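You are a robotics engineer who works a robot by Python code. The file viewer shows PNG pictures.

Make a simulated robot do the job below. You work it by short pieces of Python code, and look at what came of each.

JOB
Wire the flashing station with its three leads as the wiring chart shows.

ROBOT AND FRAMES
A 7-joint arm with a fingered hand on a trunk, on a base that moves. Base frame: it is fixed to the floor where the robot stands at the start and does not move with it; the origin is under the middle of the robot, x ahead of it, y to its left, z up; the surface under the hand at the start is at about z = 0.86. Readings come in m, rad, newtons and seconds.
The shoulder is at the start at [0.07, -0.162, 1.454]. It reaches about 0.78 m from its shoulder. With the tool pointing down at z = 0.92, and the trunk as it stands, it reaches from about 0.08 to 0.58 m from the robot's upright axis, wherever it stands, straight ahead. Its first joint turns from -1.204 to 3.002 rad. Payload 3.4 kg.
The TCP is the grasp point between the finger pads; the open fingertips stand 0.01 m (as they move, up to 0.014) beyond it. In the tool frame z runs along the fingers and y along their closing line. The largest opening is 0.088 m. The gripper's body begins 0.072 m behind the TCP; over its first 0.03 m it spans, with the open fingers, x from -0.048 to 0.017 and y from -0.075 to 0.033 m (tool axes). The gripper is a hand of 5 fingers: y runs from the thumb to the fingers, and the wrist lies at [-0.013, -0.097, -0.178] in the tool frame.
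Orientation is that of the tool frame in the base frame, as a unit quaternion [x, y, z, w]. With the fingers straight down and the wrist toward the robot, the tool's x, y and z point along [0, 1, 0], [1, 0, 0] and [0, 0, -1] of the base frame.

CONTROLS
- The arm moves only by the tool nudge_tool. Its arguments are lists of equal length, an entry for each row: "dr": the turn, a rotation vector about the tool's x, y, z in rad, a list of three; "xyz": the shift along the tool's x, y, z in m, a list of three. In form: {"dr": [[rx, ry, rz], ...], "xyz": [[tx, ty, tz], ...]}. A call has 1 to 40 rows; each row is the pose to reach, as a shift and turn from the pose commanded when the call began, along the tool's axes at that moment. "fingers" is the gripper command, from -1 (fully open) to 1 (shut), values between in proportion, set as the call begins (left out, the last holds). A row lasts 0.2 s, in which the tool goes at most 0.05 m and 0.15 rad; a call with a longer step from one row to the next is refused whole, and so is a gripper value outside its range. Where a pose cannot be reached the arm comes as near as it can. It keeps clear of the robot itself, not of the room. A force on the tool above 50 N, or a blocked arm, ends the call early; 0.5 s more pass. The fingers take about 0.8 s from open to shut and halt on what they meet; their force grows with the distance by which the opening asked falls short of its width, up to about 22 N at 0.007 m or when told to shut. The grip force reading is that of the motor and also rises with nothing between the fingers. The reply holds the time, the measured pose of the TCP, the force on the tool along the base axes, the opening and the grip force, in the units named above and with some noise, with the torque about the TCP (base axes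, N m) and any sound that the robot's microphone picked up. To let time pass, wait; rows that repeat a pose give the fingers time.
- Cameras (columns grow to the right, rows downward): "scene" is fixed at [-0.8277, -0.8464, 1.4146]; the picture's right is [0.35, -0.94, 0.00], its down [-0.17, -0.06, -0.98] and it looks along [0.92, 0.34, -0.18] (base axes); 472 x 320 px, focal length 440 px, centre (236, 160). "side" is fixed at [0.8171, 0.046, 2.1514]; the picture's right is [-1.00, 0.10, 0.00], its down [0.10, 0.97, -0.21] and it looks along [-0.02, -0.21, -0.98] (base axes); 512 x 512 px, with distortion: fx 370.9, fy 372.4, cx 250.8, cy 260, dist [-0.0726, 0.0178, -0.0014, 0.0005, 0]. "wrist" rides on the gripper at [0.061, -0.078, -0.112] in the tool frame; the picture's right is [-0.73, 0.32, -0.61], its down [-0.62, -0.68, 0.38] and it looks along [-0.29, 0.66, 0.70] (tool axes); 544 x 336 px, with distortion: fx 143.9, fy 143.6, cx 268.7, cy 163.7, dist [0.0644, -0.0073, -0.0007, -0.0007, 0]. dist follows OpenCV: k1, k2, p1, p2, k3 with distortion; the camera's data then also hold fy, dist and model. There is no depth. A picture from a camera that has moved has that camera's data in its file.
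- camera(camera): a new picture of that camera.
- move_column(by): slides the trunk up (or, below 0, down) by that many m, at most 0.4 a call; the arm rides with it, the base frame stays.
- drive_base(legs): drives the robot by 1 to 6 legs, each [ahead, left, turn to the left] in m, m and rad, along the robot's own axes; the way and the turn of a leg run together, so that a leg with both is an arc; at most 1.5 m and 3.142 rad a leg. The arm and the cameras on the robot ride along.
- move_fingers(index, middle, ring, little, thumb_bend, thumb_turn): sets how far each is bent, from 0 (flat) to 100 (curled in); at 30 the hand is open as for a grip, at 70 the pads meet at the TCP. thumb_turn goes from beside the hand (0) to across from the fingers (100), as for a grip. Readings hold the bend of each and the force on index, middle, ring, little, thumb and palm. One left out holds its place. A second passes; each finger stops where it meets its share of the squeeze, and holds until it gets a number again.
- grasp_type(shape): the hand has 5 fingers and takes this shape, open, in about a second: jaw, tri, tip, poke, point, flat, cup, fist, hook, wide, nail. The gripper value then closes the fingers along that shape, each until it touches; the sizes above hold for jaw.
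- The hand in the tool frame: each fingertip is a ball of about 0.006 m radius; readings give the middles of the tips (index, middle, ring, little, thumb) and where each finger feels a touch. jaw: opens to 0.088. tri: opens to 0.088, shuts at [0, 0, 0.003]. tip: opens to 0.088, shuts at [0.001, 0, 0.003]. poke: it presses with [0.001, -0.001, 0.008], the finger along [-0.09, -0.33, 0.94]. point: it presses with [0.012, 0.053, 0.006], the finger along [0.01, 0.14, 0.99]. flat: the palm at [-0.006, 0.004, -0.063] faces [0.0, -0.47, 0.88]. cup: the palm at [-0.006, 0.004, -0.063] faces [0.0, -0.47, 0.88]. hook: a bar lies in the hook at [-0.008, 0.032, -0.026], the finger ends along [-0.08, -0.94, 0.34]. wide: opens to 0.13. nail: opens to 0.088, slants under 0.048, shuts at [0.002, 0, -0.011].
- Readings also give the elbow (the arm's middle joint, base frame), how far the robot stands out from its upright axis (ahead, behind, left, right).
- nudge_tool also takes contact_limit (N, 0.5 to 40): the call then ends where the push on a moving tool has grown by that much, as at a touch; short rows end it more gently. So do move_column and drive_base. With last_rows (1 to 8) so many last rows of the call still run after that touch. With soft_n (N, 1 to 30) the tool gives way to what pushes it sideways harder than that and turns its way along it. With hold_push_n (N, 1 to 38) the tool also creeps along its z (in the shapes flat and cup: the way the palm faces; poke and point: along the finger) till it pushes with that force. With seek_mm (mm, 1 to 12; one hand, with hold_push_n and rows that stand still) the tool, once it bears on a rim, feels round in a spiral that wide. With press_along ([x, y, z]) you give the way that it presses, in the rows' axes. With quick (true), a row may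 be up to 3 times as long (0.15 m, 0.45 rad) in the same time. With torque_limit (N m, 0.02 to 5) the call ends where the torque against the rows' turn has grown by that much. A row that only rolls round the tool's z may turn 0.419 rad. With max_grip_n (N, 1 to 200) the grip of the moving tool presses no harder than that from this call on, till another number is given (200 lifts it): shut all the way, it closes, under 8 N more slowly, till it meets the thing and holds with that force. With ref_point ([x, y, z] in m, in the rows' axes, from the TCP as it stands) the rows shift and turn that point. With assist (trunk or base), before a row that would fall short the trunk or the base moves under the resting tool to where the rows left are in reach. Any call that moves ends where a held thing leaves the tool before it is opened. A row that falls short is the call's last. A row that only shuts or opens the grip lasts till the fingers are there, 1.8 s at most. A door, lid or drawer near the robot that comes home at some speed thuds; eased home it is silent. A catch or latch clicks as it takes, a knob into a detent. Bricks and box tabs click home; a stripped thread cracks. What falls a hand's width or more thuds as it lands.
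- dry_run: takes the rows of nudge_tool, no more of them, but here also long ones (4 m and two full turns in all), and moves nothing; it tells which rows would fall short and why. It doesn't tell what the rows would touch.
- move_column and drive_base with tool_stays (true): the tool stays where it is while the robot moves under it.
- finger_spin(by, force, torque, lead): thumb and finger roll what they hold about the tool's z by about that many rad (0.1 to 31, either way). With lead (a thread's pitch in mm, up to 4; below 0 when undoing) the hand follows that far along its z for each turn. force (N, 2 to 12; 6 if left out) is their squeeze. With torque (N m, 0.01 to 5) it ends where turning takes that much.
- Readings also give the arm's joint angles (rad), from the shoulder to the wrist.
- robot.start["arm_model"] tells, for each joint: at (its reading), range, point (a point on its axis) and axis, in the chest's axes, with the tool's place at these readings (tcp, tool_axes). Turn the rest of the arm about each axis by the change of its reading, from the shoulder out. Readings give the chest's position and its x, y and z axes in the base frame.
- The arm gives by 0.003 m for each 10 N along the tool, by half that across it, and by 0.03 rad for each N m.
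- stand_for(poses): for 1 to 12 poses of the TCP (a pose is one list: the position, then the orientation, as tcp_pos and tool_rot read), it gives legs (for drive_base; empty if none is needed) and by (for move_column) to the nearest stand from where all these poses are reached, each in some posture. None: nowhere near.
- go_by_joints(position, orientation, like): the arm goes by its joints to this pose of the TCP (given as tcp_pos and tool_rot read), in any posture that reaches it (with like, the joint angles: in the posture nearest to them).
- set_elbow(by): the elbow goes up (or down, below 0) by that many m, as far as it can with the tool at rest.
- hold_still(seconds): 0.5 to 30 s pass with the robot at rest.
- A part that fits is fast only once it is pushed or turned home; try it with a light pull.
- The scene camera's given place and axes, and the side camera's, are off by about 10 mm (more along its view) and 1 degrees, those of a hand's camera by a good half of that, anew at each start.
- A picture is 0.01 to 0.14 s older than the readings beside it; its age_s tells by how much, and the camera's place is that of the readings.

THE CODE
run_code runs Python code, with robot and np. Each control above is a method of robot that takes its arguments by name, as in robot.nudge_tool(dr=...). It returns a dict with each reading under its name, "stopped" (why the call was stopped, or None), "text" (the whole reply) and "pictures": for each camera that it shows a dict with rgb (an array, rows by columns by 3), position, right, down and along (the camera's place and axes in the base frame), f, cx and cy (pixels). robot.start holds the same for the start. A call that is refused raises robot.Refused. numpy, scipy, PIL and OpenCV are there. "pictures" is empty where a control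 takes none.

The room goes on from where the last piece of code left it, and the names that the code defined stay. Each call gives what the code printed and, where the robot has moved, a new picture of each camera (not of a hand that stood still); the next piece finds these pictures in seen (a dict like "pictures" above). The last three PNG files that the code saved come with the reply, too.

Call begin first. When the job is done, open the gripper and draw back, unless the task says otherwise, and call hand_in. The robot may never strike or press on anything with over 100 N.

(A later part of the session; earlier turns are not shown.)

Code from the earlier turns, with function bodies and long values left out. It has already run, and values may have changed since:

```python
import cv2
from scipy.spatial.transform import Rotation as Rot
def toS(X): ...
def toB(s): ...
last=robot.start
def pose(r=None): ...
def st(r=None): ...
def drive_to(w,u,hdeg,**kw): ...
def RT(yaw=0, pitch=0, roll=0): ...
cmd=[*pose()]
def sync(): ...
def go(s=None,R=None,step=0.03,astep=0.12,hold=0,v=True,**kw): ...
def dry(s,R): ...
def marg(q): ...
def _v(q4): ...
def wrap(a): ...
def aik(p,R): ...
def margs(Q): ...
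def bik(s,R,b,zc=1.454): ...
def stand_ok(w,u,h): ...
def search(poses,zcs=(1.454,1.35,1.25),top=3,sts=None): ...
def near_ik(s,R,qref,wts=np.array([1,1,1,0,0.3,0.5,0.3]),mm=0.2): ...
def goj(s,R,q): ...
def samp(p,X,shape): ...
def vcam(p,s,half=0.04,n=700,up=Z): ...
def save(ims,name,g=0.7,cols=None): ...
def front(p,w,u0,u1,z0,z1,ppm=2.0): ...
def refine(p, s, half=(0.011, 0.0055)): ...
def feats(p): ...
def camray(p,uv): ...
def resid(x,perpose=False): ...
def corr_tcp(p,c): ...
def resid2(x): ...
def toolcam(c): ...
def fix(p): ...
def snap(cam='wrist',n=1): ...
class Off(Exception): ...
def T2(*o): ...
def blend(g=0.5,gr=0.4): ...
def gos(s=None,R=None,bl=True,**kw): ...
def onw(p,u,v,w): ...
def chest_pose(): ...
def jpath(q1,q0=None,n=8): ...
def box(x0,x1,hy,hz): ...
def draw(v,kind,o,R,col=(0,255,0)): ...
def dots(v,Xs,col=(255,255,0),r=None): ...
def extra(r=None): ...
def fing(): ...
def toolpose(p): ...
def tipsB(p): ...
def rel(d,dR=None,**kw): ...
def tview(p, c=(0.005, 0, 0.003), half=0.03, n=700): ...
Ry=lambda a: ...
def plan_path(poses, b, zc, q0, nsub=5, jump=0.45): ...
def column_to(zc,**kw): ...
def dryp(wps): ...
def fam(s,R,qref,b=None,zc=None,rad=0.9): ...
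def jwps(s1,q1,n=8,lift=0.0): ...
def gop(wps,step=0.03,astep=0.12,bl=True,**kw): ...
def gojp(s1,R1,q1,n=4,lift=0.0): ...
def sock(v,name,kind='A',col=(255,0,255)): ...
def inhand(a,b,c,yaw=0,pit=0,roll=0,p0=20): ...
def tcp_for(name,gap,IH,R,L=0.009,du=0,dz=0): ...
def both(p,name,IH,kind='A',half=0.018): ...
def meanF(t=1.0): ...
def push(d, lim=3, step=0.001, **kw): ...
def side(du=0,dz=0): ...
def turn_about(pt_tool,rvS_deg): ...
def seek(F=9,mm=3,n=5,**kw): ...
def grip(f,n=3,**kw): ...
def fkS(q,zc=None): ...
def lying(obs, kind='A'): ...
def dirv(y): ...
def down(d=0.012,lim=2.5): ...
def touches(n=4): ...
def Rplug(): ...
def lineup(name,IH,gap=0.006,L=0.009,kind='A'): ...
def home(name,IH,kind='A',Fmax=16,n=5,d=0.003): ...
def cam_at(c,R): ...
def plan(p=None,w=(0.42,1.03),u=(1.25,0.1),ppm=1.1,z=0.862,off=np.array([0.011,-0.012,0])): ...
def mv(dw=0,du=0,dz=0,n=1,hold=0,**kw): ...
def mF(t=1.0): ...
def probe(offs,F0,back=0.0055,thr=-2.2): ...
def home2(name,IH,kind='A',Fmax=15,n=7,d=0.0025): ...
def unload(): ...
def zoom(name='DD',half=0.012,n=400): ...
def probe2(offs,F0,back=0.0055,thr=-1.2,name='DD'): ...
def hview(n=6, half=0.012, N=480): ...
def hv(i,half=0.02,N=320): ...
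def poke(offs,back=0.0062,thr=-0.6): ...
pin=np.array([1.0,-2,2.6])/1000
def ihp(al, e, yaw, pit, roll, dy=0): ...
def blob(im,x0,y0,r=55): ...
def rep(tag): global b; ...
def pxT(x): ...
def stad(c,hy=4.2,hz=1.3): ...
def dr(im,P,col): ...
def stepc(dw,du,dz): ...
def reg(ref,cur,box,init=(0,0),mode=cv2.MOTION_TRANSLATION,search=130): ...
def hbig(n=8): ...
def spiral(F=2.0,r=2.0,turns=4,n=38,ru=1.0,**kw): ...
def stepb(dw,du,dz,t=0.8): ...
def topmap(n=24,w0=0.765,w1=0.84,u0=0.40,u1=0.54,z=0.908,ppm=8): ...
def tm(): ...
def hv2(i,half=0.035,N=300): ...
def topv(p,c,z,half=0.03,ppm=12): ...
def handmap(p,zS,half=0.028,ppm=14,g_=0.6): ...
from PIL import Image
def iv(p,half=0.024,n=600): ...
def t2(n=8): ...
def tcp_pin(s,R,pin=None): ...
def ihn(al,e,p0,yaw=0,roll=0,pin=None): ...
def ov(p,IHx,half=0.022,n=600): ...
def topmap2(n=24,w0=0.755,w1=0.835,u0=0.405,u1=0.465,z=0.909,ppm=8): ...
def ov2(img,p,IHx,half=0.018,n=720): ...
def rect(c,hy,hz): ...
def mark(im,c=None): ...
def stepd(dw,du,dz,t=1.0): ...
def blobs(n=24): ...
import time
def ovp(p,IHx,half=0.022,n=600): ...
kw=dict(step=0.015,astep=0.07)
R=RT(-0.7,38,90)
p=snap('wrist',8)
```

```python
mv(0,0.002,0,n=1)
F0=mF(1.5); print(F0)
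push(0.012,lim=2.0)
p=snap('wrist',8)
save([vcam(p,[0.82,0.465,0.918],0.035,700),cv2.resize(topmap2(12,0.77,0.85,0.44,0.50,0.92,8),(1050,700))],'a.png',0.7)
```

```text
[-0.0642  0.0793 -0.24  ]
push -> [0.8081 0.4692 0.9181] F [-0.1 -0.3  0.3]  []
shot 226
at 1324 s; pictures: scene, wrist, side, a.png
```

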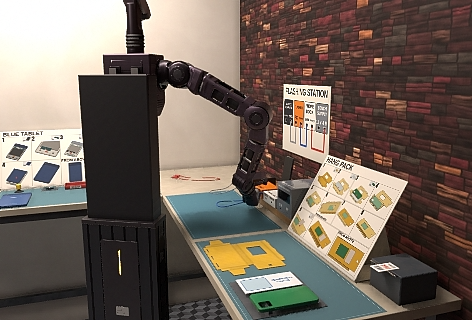

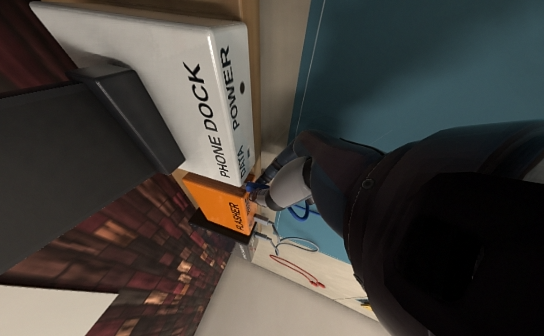

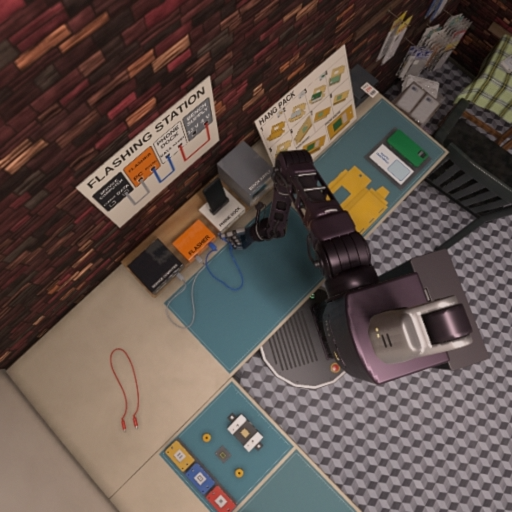

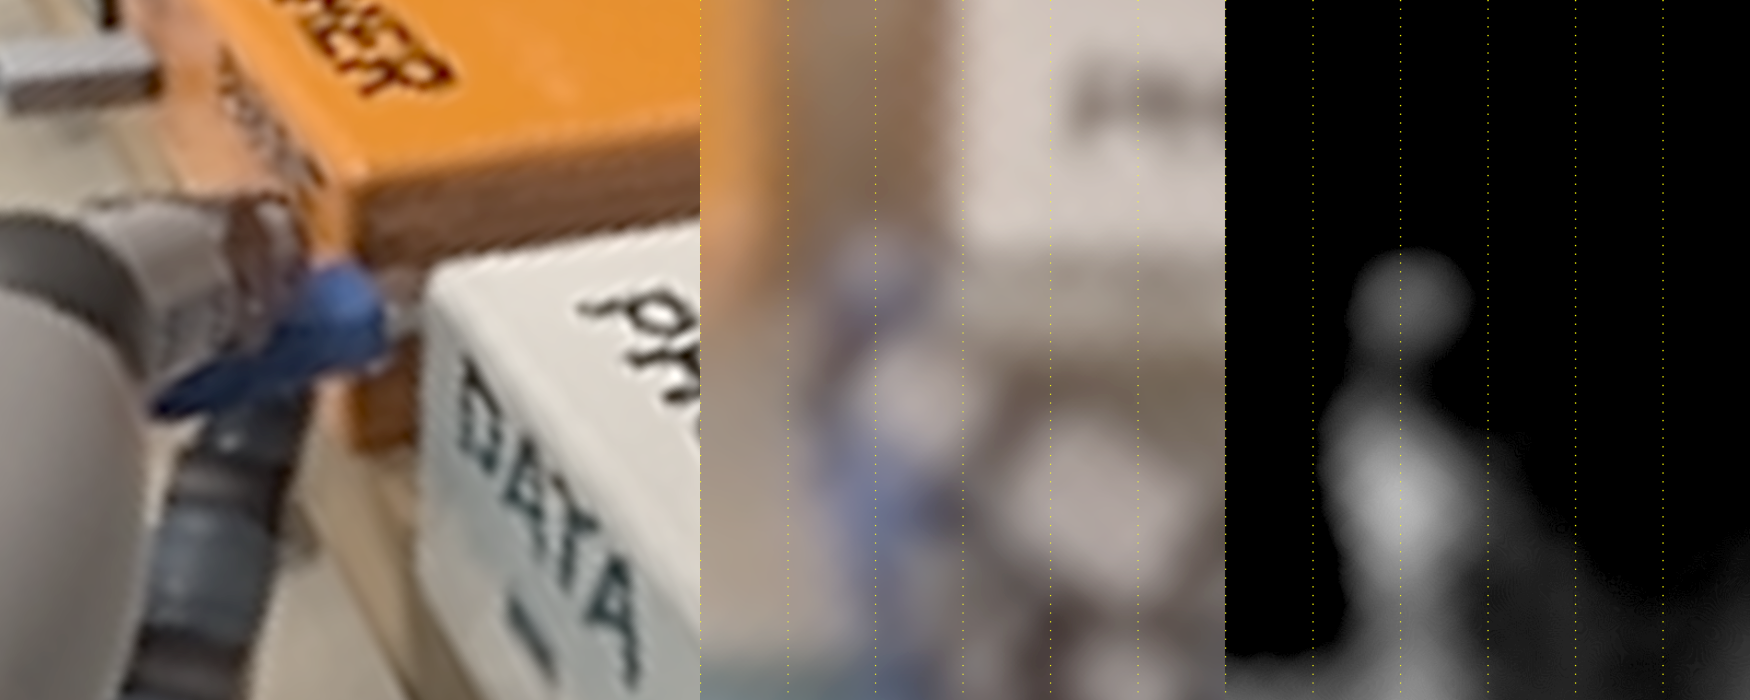

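```python
push(0.0025,lim=2.0)
grip(1.0,n=3,max_grip_n=6)
for k in range(5):
    mv(0,-0.001,0,n=1); F=mF(1.0)-F0; print((toS(last['tcp_pos'])*1000).round(1),F.round(2),last['finger forces'])
    if F[1]>0.45: break
p=snap('wrist',8)
save([vcam(p,[0.82,0.465,0.918],0.035,700),cv2.resize(topmap2(12,0.77,0.85,0.44,0.50,0.92,8),(1050,700))],'a.png',0.7)
```

```text
push -> [0.8122 0.4697 0.9164] F [ 1.5  0.1 -0.3]  []
t 1325.4 stop None S [0.8122 0.4697 0.9164] F [ 0.2 -0.1 -0.4] open 0.0012 grip 2.3 q [-0.05  1.19 -1.33  1.56 -1.13 -0.86 -0.52]
tips [[0.0004, 0.0058, 0.0032], [-0.0077, -0.0034, -0.047], [0.0003, -0.0111, 0.0031]] ff [3.7, 0.1, 0.1, 0.0, 3.5, 0.1] bend [68.0, 98.0, 99.0, 100.0, 67.0, 100.0] {'touch': [[0.0009, 0.0028, 0.0039], None, None, None, [0.0004, -0.006, 0.0031]]} []
[813.3 470.  916.4] [0.13 0.06 0.18] [3.6, 0.1, 0.0, 0.0, 3.5, 0.0]
[812.5 467.2 917.4] [-0.18 -0.05  0.03] [3.6, 0.0, 0.0, 0.0, 3.6, 0.0]
[813.1 467.6 917.7] [-0.05  0.55  0.23] [3.6, 0.0, 0.0, 0.0, 3.3, 0.1]
shot 227
at 1330 s; pictures: scene, wrist, side, a.png
```

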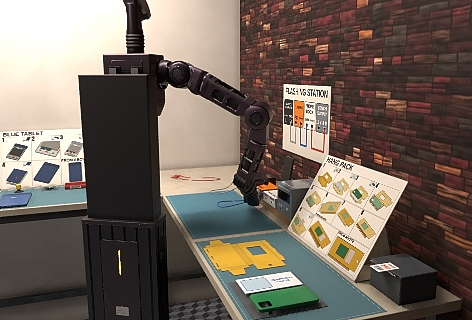

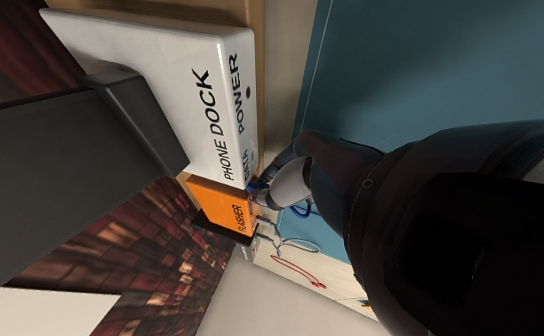

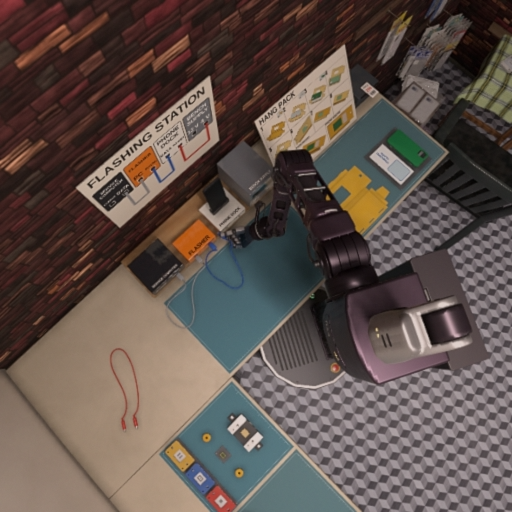

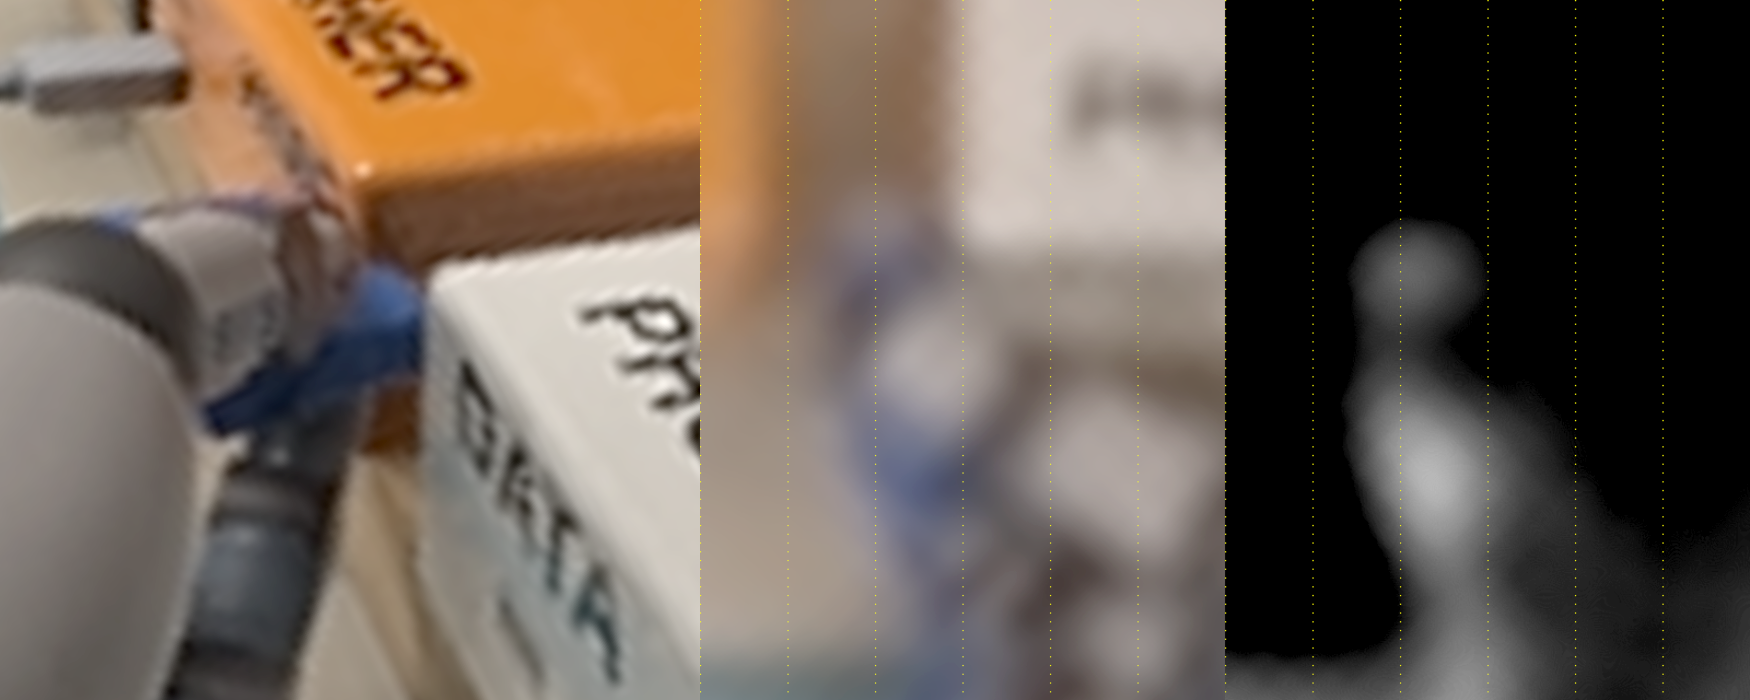

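```python
pc=toS(cmd[0]+cmd[1]@pin); print(pc)
for pit in (42,46,50,54):
    R=RT(-0.7,pit,90); go(tcp_pin(pc,R,pin),R,astep=0.025,v=False); F=mF(0.8)-F0
    print(pit,(toS(pose()[0]+pose()[1]@pin)*1000).round(1),F.round(2),last['finger forces'],np.round(last['joint angles'],2))
    if np.linalg.norm(F)>3: break
p=snap('wrist',8)
save([vcam(p,[0.815,0.467,0.918],0.035,700),cv2.resize(topmap2(12,0.77,0.85,0.44,0.50,0.92,8),(1050,700))],'a.png',0.7)
```

```text
[0.8147 0.4687 0.9178]
42 [814.5 469.3 917.8] [0.11 0.71 0.12] [3.4, 0.0, 0.1, 0.0, 3.5, 0.0] [-0.06  1.18 -1.32  1.58 -1.06 -0.88 -0.55]
46 [816.1 469.7 918.5] [-0.21  0.77 -0.08] [3.7, 0.0, 0.0, 0.1, 3.3, 0.1] [-0.06  1.17 -1.3   1.61 -0.97 -0.92 -0.6 ]
50 [814.  469.7 919.1] [-0.07  0.55  0.51] [3.4, 0.0, 0.0, 0.1, 3.4, 0.0] [-0.06  1.16 -1.29  1.63 -0.89 -0.97 -0.64]
54 [814.1 469.8 918.7] [0.27 0.69 0.07] [3.6, 0.1, 0.0, 0.0, 3.5, 0.1] [-0.05  1.14 -1.27  1.66 -0.8  -1.01 -0.69]
shot 228
at 1349 s; pictures: scene, wrist, side, a.png
```

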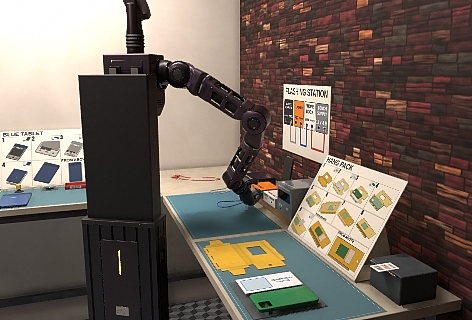

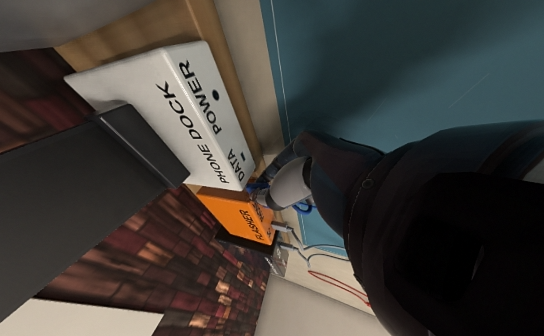

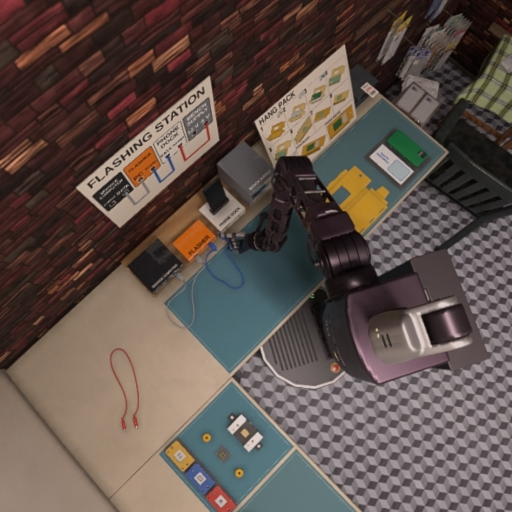

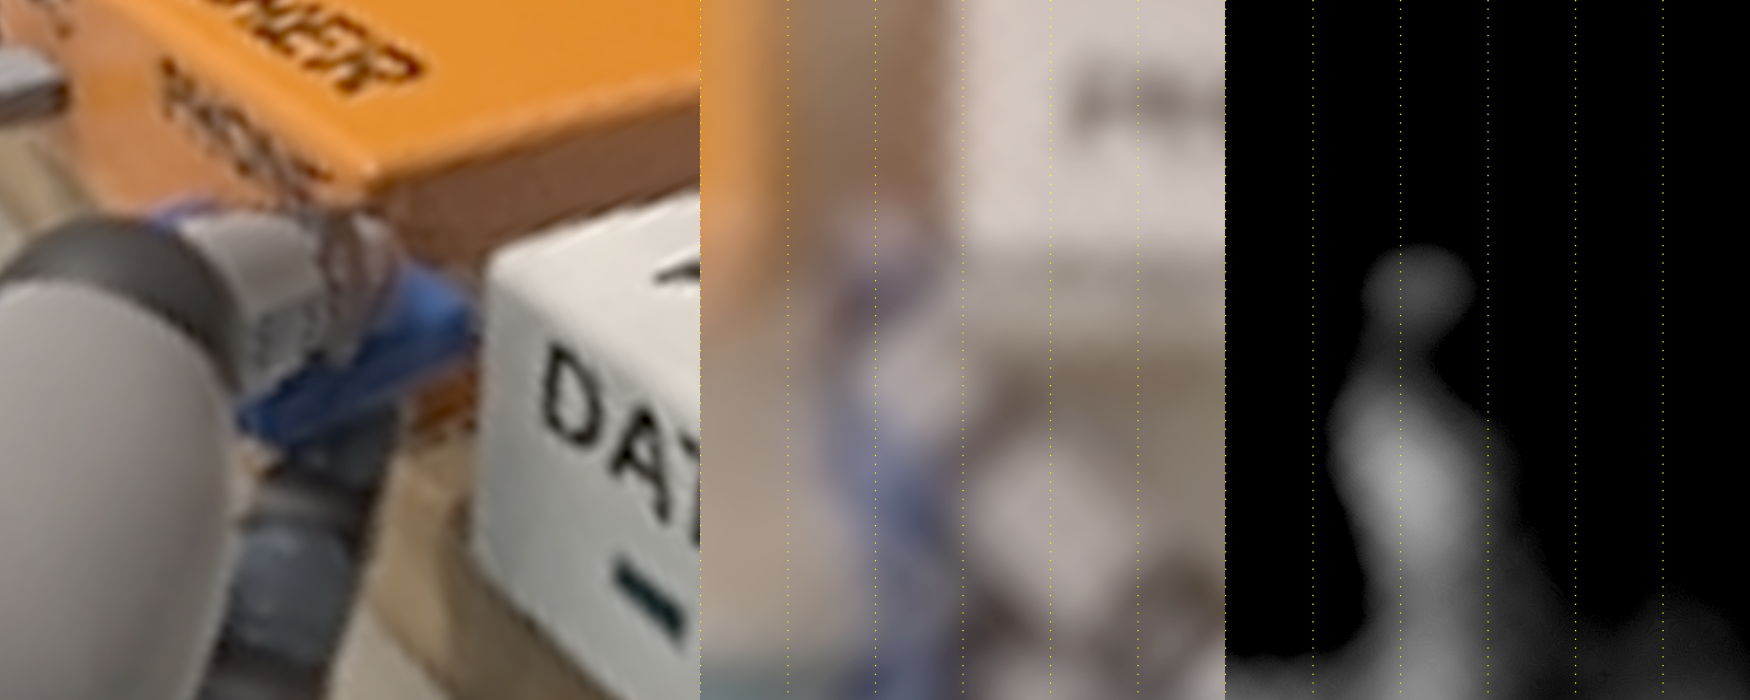

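```python
for pit in (58,62,66,70,74):
    R=RT(-0.7,pit,90); go(tcp_pin(pc+[0.0005,0,0],R,pin),R,astep=0.025,v=False); F=mF(0.8)-F0
    print(pit,(toS(pose()[0]+pose()[1]@pin)*1000).round(1),F.round(2),last['finger forces'],np.round(last['joint angles'],2))
    if np.linalg.norm(F)>3: break
p=snap('wrist',8)
save([vcam(p,[0.815,0.467,0.918],0.035,700),cv2.resize(topmap2(12,0.77,0.85,0.44,0.50,0.92,8),(1050,700))],'a.png',0.7)
```

```text
58 [815.3 469.  918.7] [0.09 0.6  0.14] [3.6, 0.0, 0.0, 0.0, 3.5, 0.1] [-0.05  1.12 -1.26  1.67 -0.73 -1.06 -0.71]
62 [815.3 468.7 918.2] [0.   0.69 0.08] [3.5, 0.1, 0.0, 0.0, 3.4, 0.1] [-0.04  1.1  -1.24  1.68 -0.66 -1.1  -0.74]
66 [814.6 469.6 917.1] [0.12 0.42 0.11] [3.6, 0.0, 0.0, 0.0, 3.3, 0.0] [-0.03  1.08 -1.22  1.69 -0.6  -1.15 -0.76]
70 [816.9 470.1 919.4] [-0.14  0.32 -0.18] [3.6, 0.1, 0.0, 0.0, 3.3, 0.1] [-0.02  1.06 -1.2   1.7  -0.54 -1.2  -0.77]
74 [816.5 467.9 919.4] [0.24 1.2  0.05] [3.5, 0.0, 0.0, 0.1, 3.4, 0.0] [-0.02  1.03 -1.18  1.7  -0.49 -1.25 -0.78]
shot 229
at 1377 s; pictures: scene, wrist, side, a.png
```

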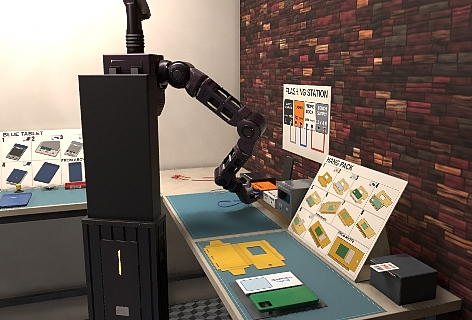

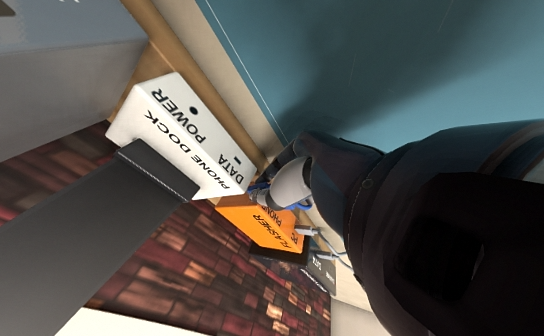

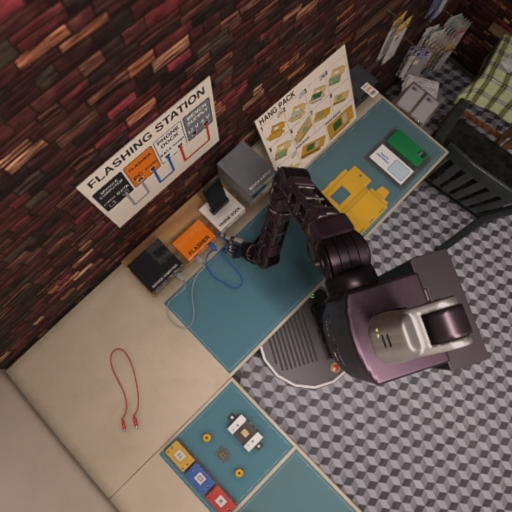

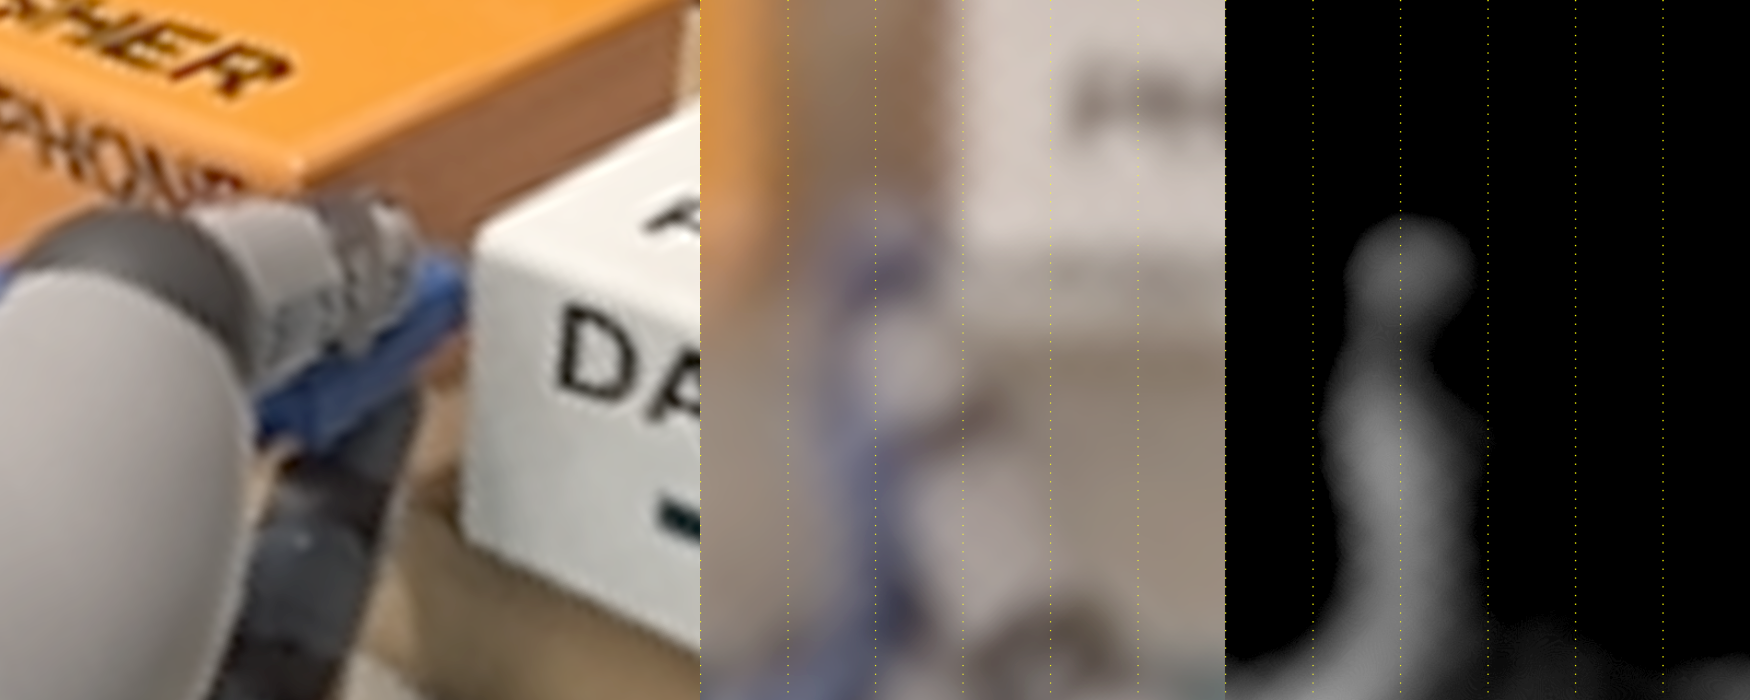

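```python
grip(1.0,n=4,max_grip_n=13)
mv(0,0.002,0,n=1); mv(-0.022,0,0,n=4)
R=RT(-0.7,73,90)
gos(tcp_pin([0.792,0.432,0.912],R,pin),R,step=0.008)
T,C=t2(6)
p=snap('wrist',12)
def ovz(p,IHx,half=0.02,n=600):
    o,R=toolpose(p); v=vcam(p,toS(o+R@(pin+[0.003,0,0.006])),half,n)
    if IHx is not None: draw(v,'C',o+R@IHx[0],R@IHx[1])
    return v['rgb']
save([ovz(p,None),ovz(p,ihn(12,0,72,yaw=-4,pin=pin)),cv2.resize(topmap2(16,0.755,0.835,0.405,0.465,0.912,8),(900,600))],'a.png',0.7)
```

```text
t 1382.5 stop None S [0.8137 0.4679 0.9174] F [ 0.5  0.4 -0.1] open 0.0009 grip 5.8 q [-0.02  1.03 -1.18  1.7  -0.49 -1.25 -0.78]
tips [[0.0004, 0.0058, 0.0032], [-0.0074, -0.0031, -0.0478], [-0.001, -0.0098, 0.0035]] ff [6.2, 0.0, 0.1, 0.1, 6.1, 0.0] bend [67.0, 100.0, 100.0, 100.0, 67.0, 100.0] {'touch': [[0.0011, 0.002, 0.0039], None, None, None, [-0.0001, -0.0058, 0.0022]]} []
t 1387.2 stop None S [0.7898 0.4336 0.91  ] F [-0.1 -0.2 -0.4] open 0.0009 grip 6.3 q [-0.11  1.04 -1.21  1.72 -0.58 -1.28 -0.69]
touch [[0.9, 2.0, 4.1], [-0.1, -5.8, 2.9]] centres [[0.4, 5.8, 3.2], [-1.0, -9.8, 3.5]] [6.4, 0.0, 0.1, 0.0, 6.2, 0.1]
shot 230
at 1407 s; pictures: scene, wrist, side
```

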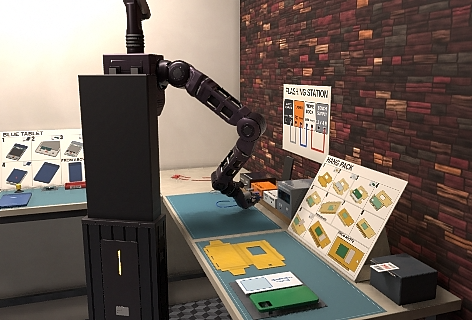

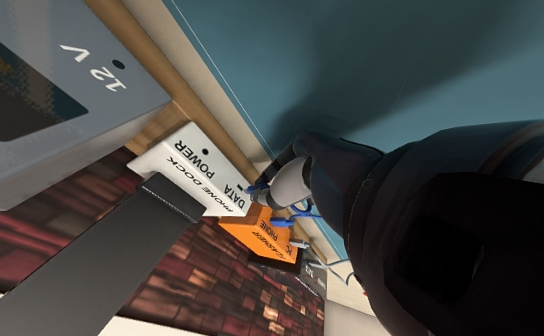

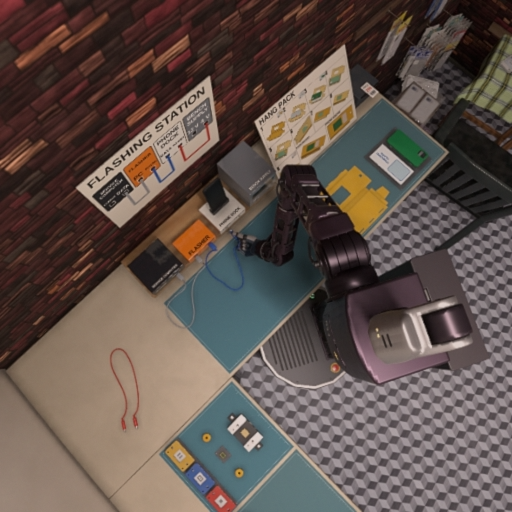

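View /tmp/a.png

```text
The path /tmp/a.png does not exist. Please provide a valid path.
```

```python
import os; print(os.getcwd(), os.path.getmtime('a.png'), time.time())
save([ovz(p,None),ovz(p,ihn(12,0,72,yaw=-4,pin=pin)),cv2.resize(topmap2(16,0.755,0.835,0.405,0.465,0.912,8),(900,600))],'d.png',0.7)
```

```text
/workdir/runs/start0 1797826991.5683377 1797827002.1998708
at 1407 s; pictures: none, as the robot has not moved
```

```python
save([ovz(p,None,n=700),ovz(p,ihn(12,0,72,yaw=-4,pin=pin),n=700)],'a.png',0.7)
save([topmap2(16,0.755,0.835,0.405,0.465,0.912,8)],'b.png',1.0)
```

```text
at 1407 s; pictures: a.png, b.png
```

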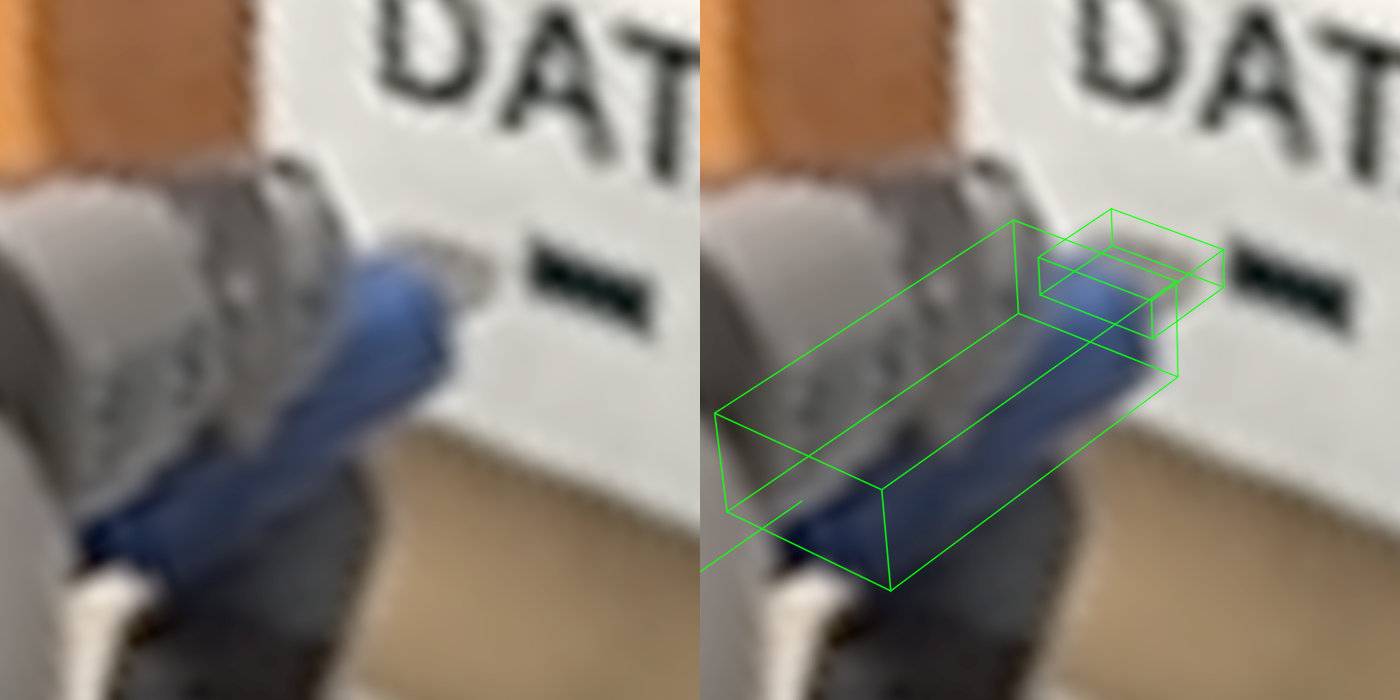

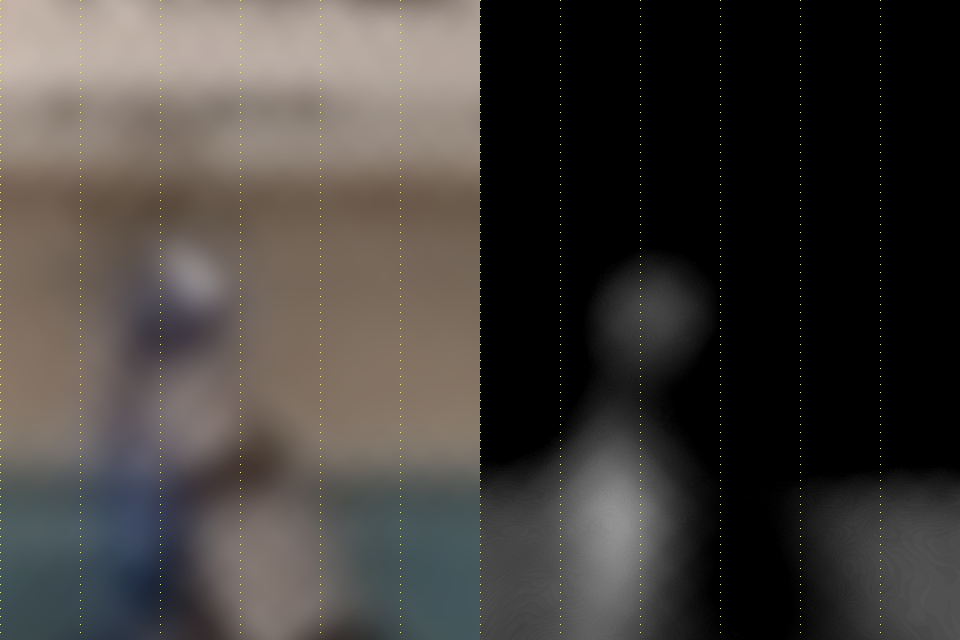

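```python
def RP(pit,tilt,roll=0): 
    return Rot.from_rotvec(toB(np.radians([roll,0,0]))).as_matrix()@Rot.from_rotvec(toB(np.radians([0,tilt,0]))).as_matrix()@RT(-0.7,pit,90)
R=RP(70,6)
gos(tcp_pin([0.800,0.438,0.906],R,pin),R,step=0.006,astep=0.04)
F0=mF(2.0); print(F0)
P0=snap('wrist',10); cfix=pin+np.array([0.006,-0.001,0.016])
ims=[hview(8,half=0.016,N=560)]
for k in range(12):
    mv(0.001,0,0,n=1); F=mF(0.8)-F0; print((toS(cmd[0]+cmd[1]@pin)*1000).round(1),(toS(pose()[0]+pose()[1]@pin)*1000).round(1),F.round(2))
    if F[0]<-0.7: break
ims.append(hview(10,half=0.016,N=560))
save(ims,'a.png',0.8)
```

```text
t 1408.2 stop None S [0.7969 0.4387 0.9056] F [-1.5  0.1 -0.6] open 0.0009 grip 6.0 q [-0.09  1.1  -1.21  1.73 -0.54 -1.14 -0.69]
[-0.0691 -0.0206 -0.16  ]
shot 231
[800.9 438.3 906.7] [800.3 440.  907.5] [-0.31  0.09  0.34]
[801.9 438.3 906.7] [802.5 439.3 906.8] [-0.25 -0.04 -0.23]
[802.9 438.2 906.7] [803.2 438.  906.8] [ 0.04 -0.15  0.24]
[803.9 438.2 906.7] [803.6 436.9 908.1] [-0.15 -0.12 -0.09]
[804.9 438.2 906.7] [803.6 437.4 907.7] [-0.34  0.03  0.12]
[805.9 438.2 906.7] [804.3 438.5 907.5] [ 0.19  0.15 -0.08]
[806.9 438.2 906.7] [807.5 438.2 906.3] [-2.27 -0.06 -0.06]
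at 1422 s; pictures: scene, wrist, side, a.png
```

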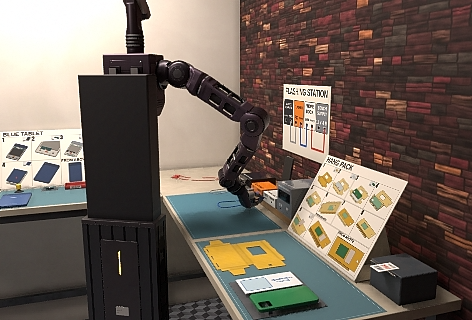

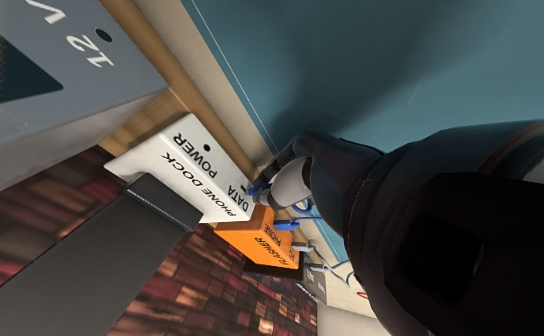

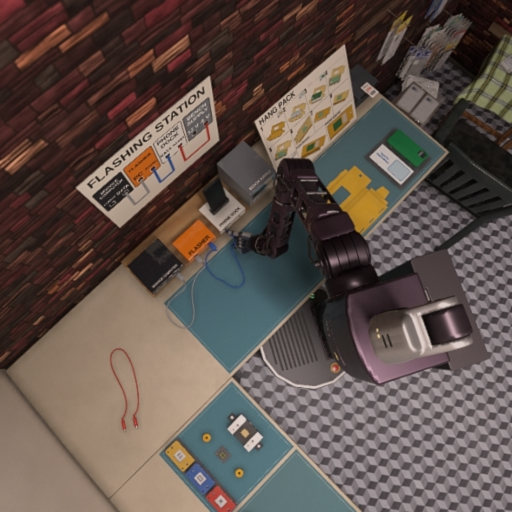

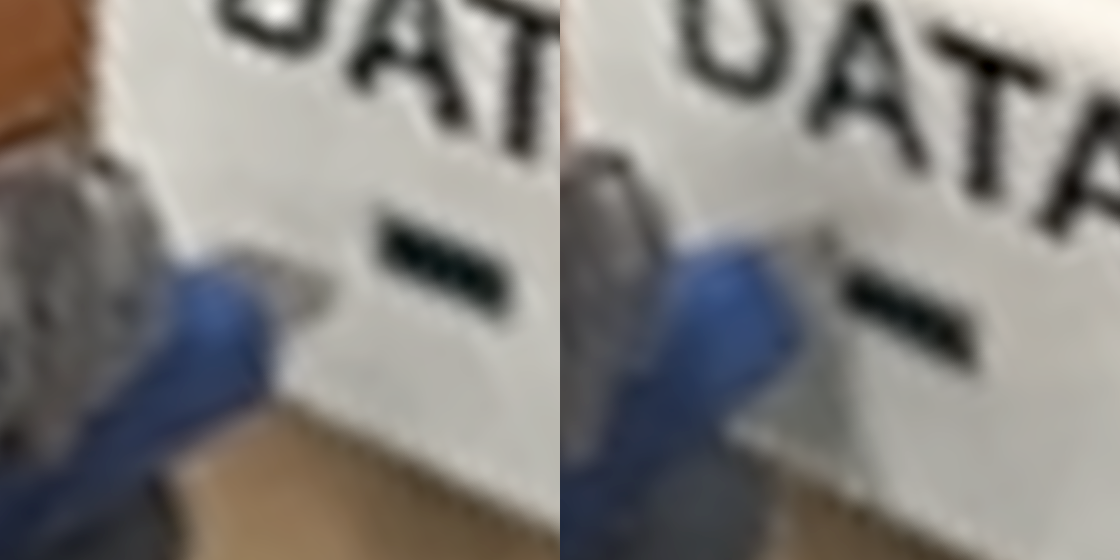

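```python
T,C=t2(6); print(mF(1.0)-F0, last['bend'])
b1=hbig(8)
o,R_=toolpose(P0); b0=vcam(P0,toS(o+R_@cfix),0.032,800)['rgb']
save([b0,b1],'a.png',0.7)
```

```text
touch [[1.3, 0.9, 4.1], [-2.0, -6.3, 3.1]] centres [[2.9, 3.3, 4.5], [-4.0, -9.9, 1.7]] [7.6, 0.0, 0.0, 0.0, 8.0, 0.0]
[-1.4106 -0.1806  0.29  ] [69.0, 100.0, 100.0, 100.0, 69.0, 100.0]
at 1426 s; pictures: scene, wrist, side, a.png
```

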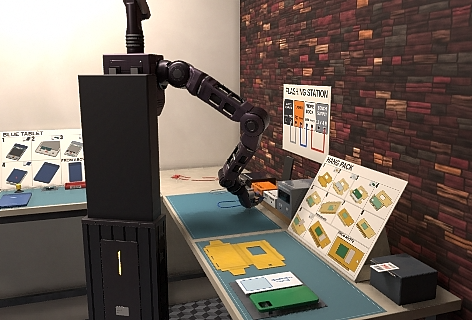

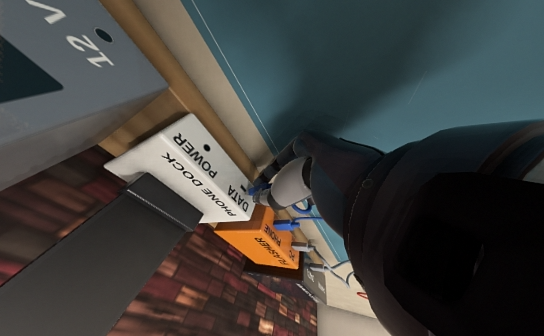

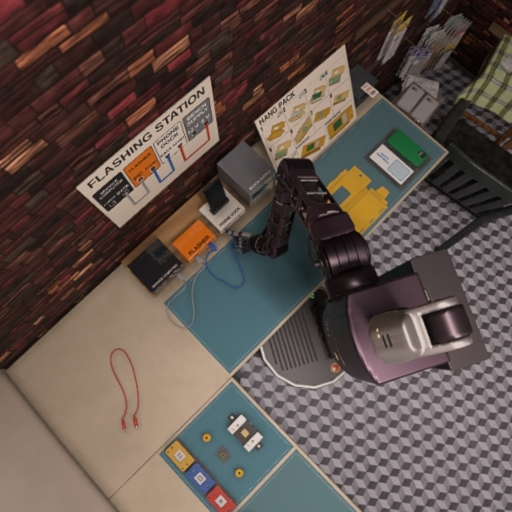

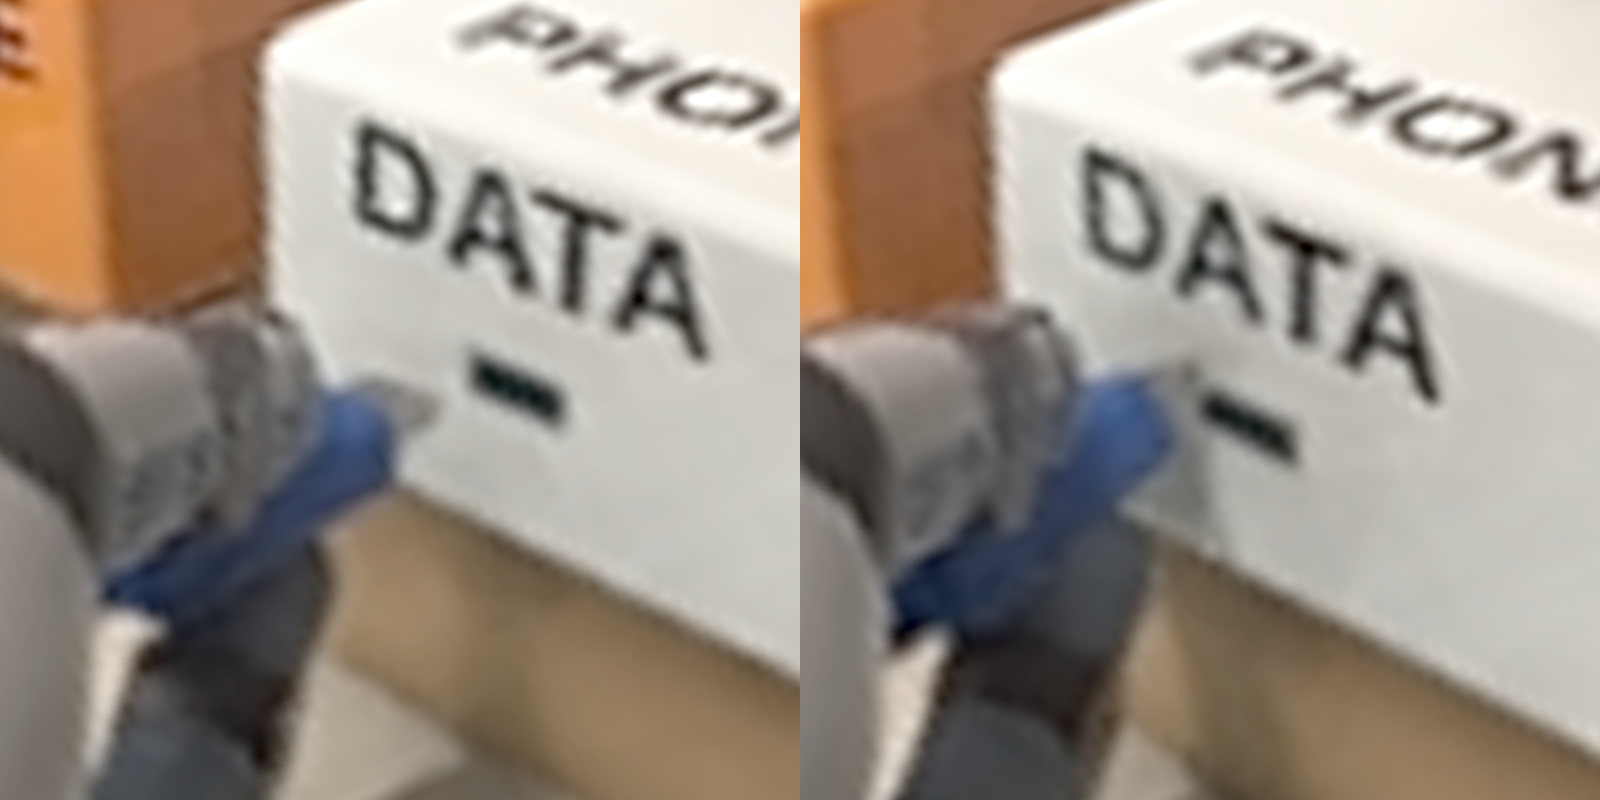

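```python
mv(-0.004,0,0,n=2,max_grip_n=8,fingers=1.0)
for k in range(4): t2(4)
b2=hbig(8)
save([b0,b2],'a.png',0.7)
```

```text
touch [[-0.4, 0.2, 4.2], [-1.6, -7.0, 3.0]] centres [[1.2, 3.3, 3.9], [-3.4, -10.6, 2.7]] [6.3, 0.0, 0.0, 0.1, 6.2, 0.0]
touch [[-0.2, -0.0, 4.2], [-1.7, -7.1, 3.0]] centres [[1.2, 3.3, 3.9], [-3.2, -10.4, 2.6]] [6.2, 0.0, 0.1, 0.0, 6.2, 0.0]
touch [[0.1, 0.3, 4.1], [-2.0, -6.9, 2.9]] centres [[1.2, 3.3, 3.9], [-3.2, -10.4, 2.6]] [6.3, 0.1, 0.1, 0.0, 6.2, 0.0]
touch [[-0.2, -0.2, 3.7], [-2.0, -6.8, 2.9]] centres [[1.2, 3.3, 3.9], [-3.0, -11.4, 3.2]] [6.3, 0.0, 0.0, 0.0, 6.2, 0.0]
at 1445 s; pictures: scene, wrist, side, a.png
```

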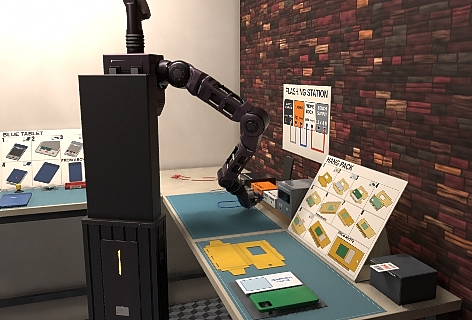

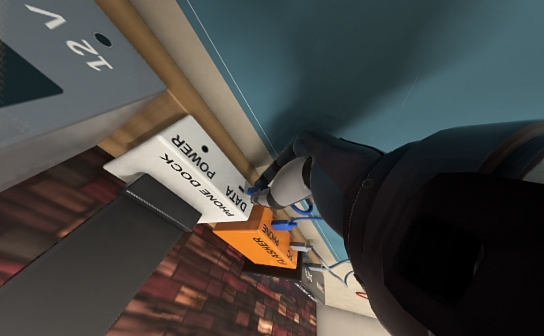

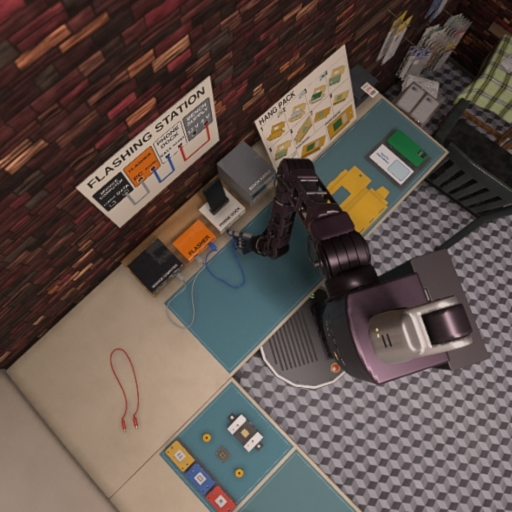

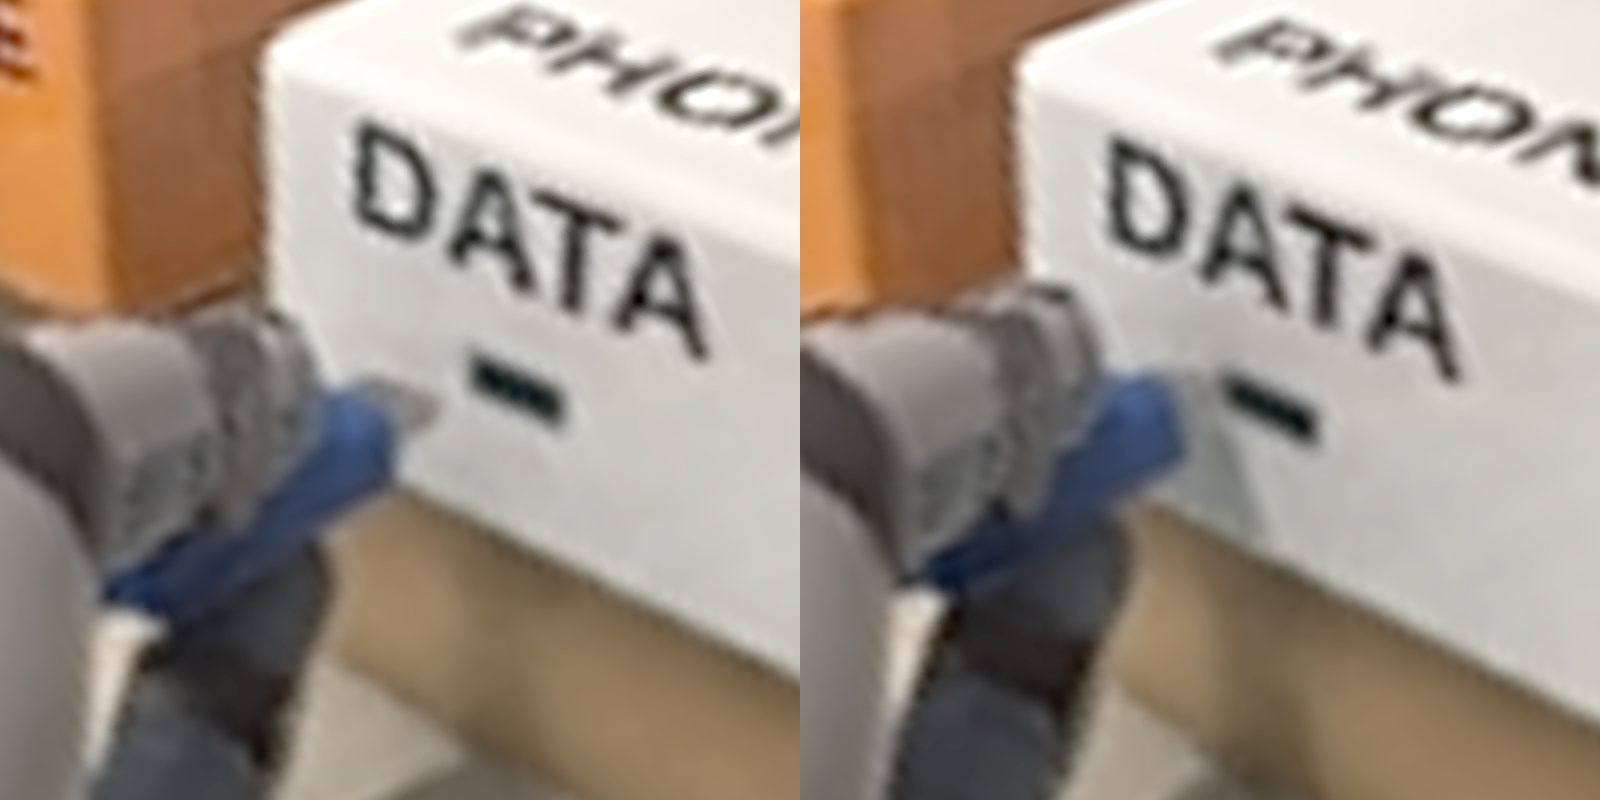

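```python
grip(1.0,n=4,max_grip_n=4)
for k in range(3): t2(4)
b2=hbig(8)
save([b0,b2],'a.png',0.7)
```

```text
t 1450.5 stop None S [0.8009 0.436  0.9038] F [ 0.   1.  -0.4] open 0.0001 grip 2.8 q [-0.09  1.11 -1.21  1.72 -0.54 -1.12 -0.69]
tips [[0.0006, 0.0034, 0.0031], [-0.008, -0.0032, -0.0454], [-0.003, -0.0117, 0.0034]] ff [5.9, 0.1, 0.0, 0.0, 5.8, 0.0] bend [68.0, 97.0, 99.0, 100.0, 70.0, 100.0] {'touch': [[0.0006, -0.0002, 0.0039], None, None, None, [-0.0025, -0.0074, 0.0024]]} []
touch [[-0.2, 0.1, 3.4], [-1.9, -7.7, 3.1]] centres [[0.6, 3.4, 3.1], [-3.0, -11.7, 3.4]] [6.0, 0.1, 0.0, 0.1, 5.8, 0.0]
touch [[0.2, -0.1, 3.0], [-1.9, -7.9, 2.9]] centres [[0.6, 3.4, 3.1], [-3.0, -11.7, 3.4]] [5.9, 0.0, 0.1, 0.0, 5.8, 0.1]
touch [[-0.2, -0.0, 2.9], [-1.8, -8.0, 3.0]] centres [[0.6, 3.4, 3.1], [-3.0, -11.7, 3.4]] [5.9, 0.1, 0.0, 0.0, 5.8, 0.0]
at 1466 s; pictures: scene, wrist, side, a.png
```

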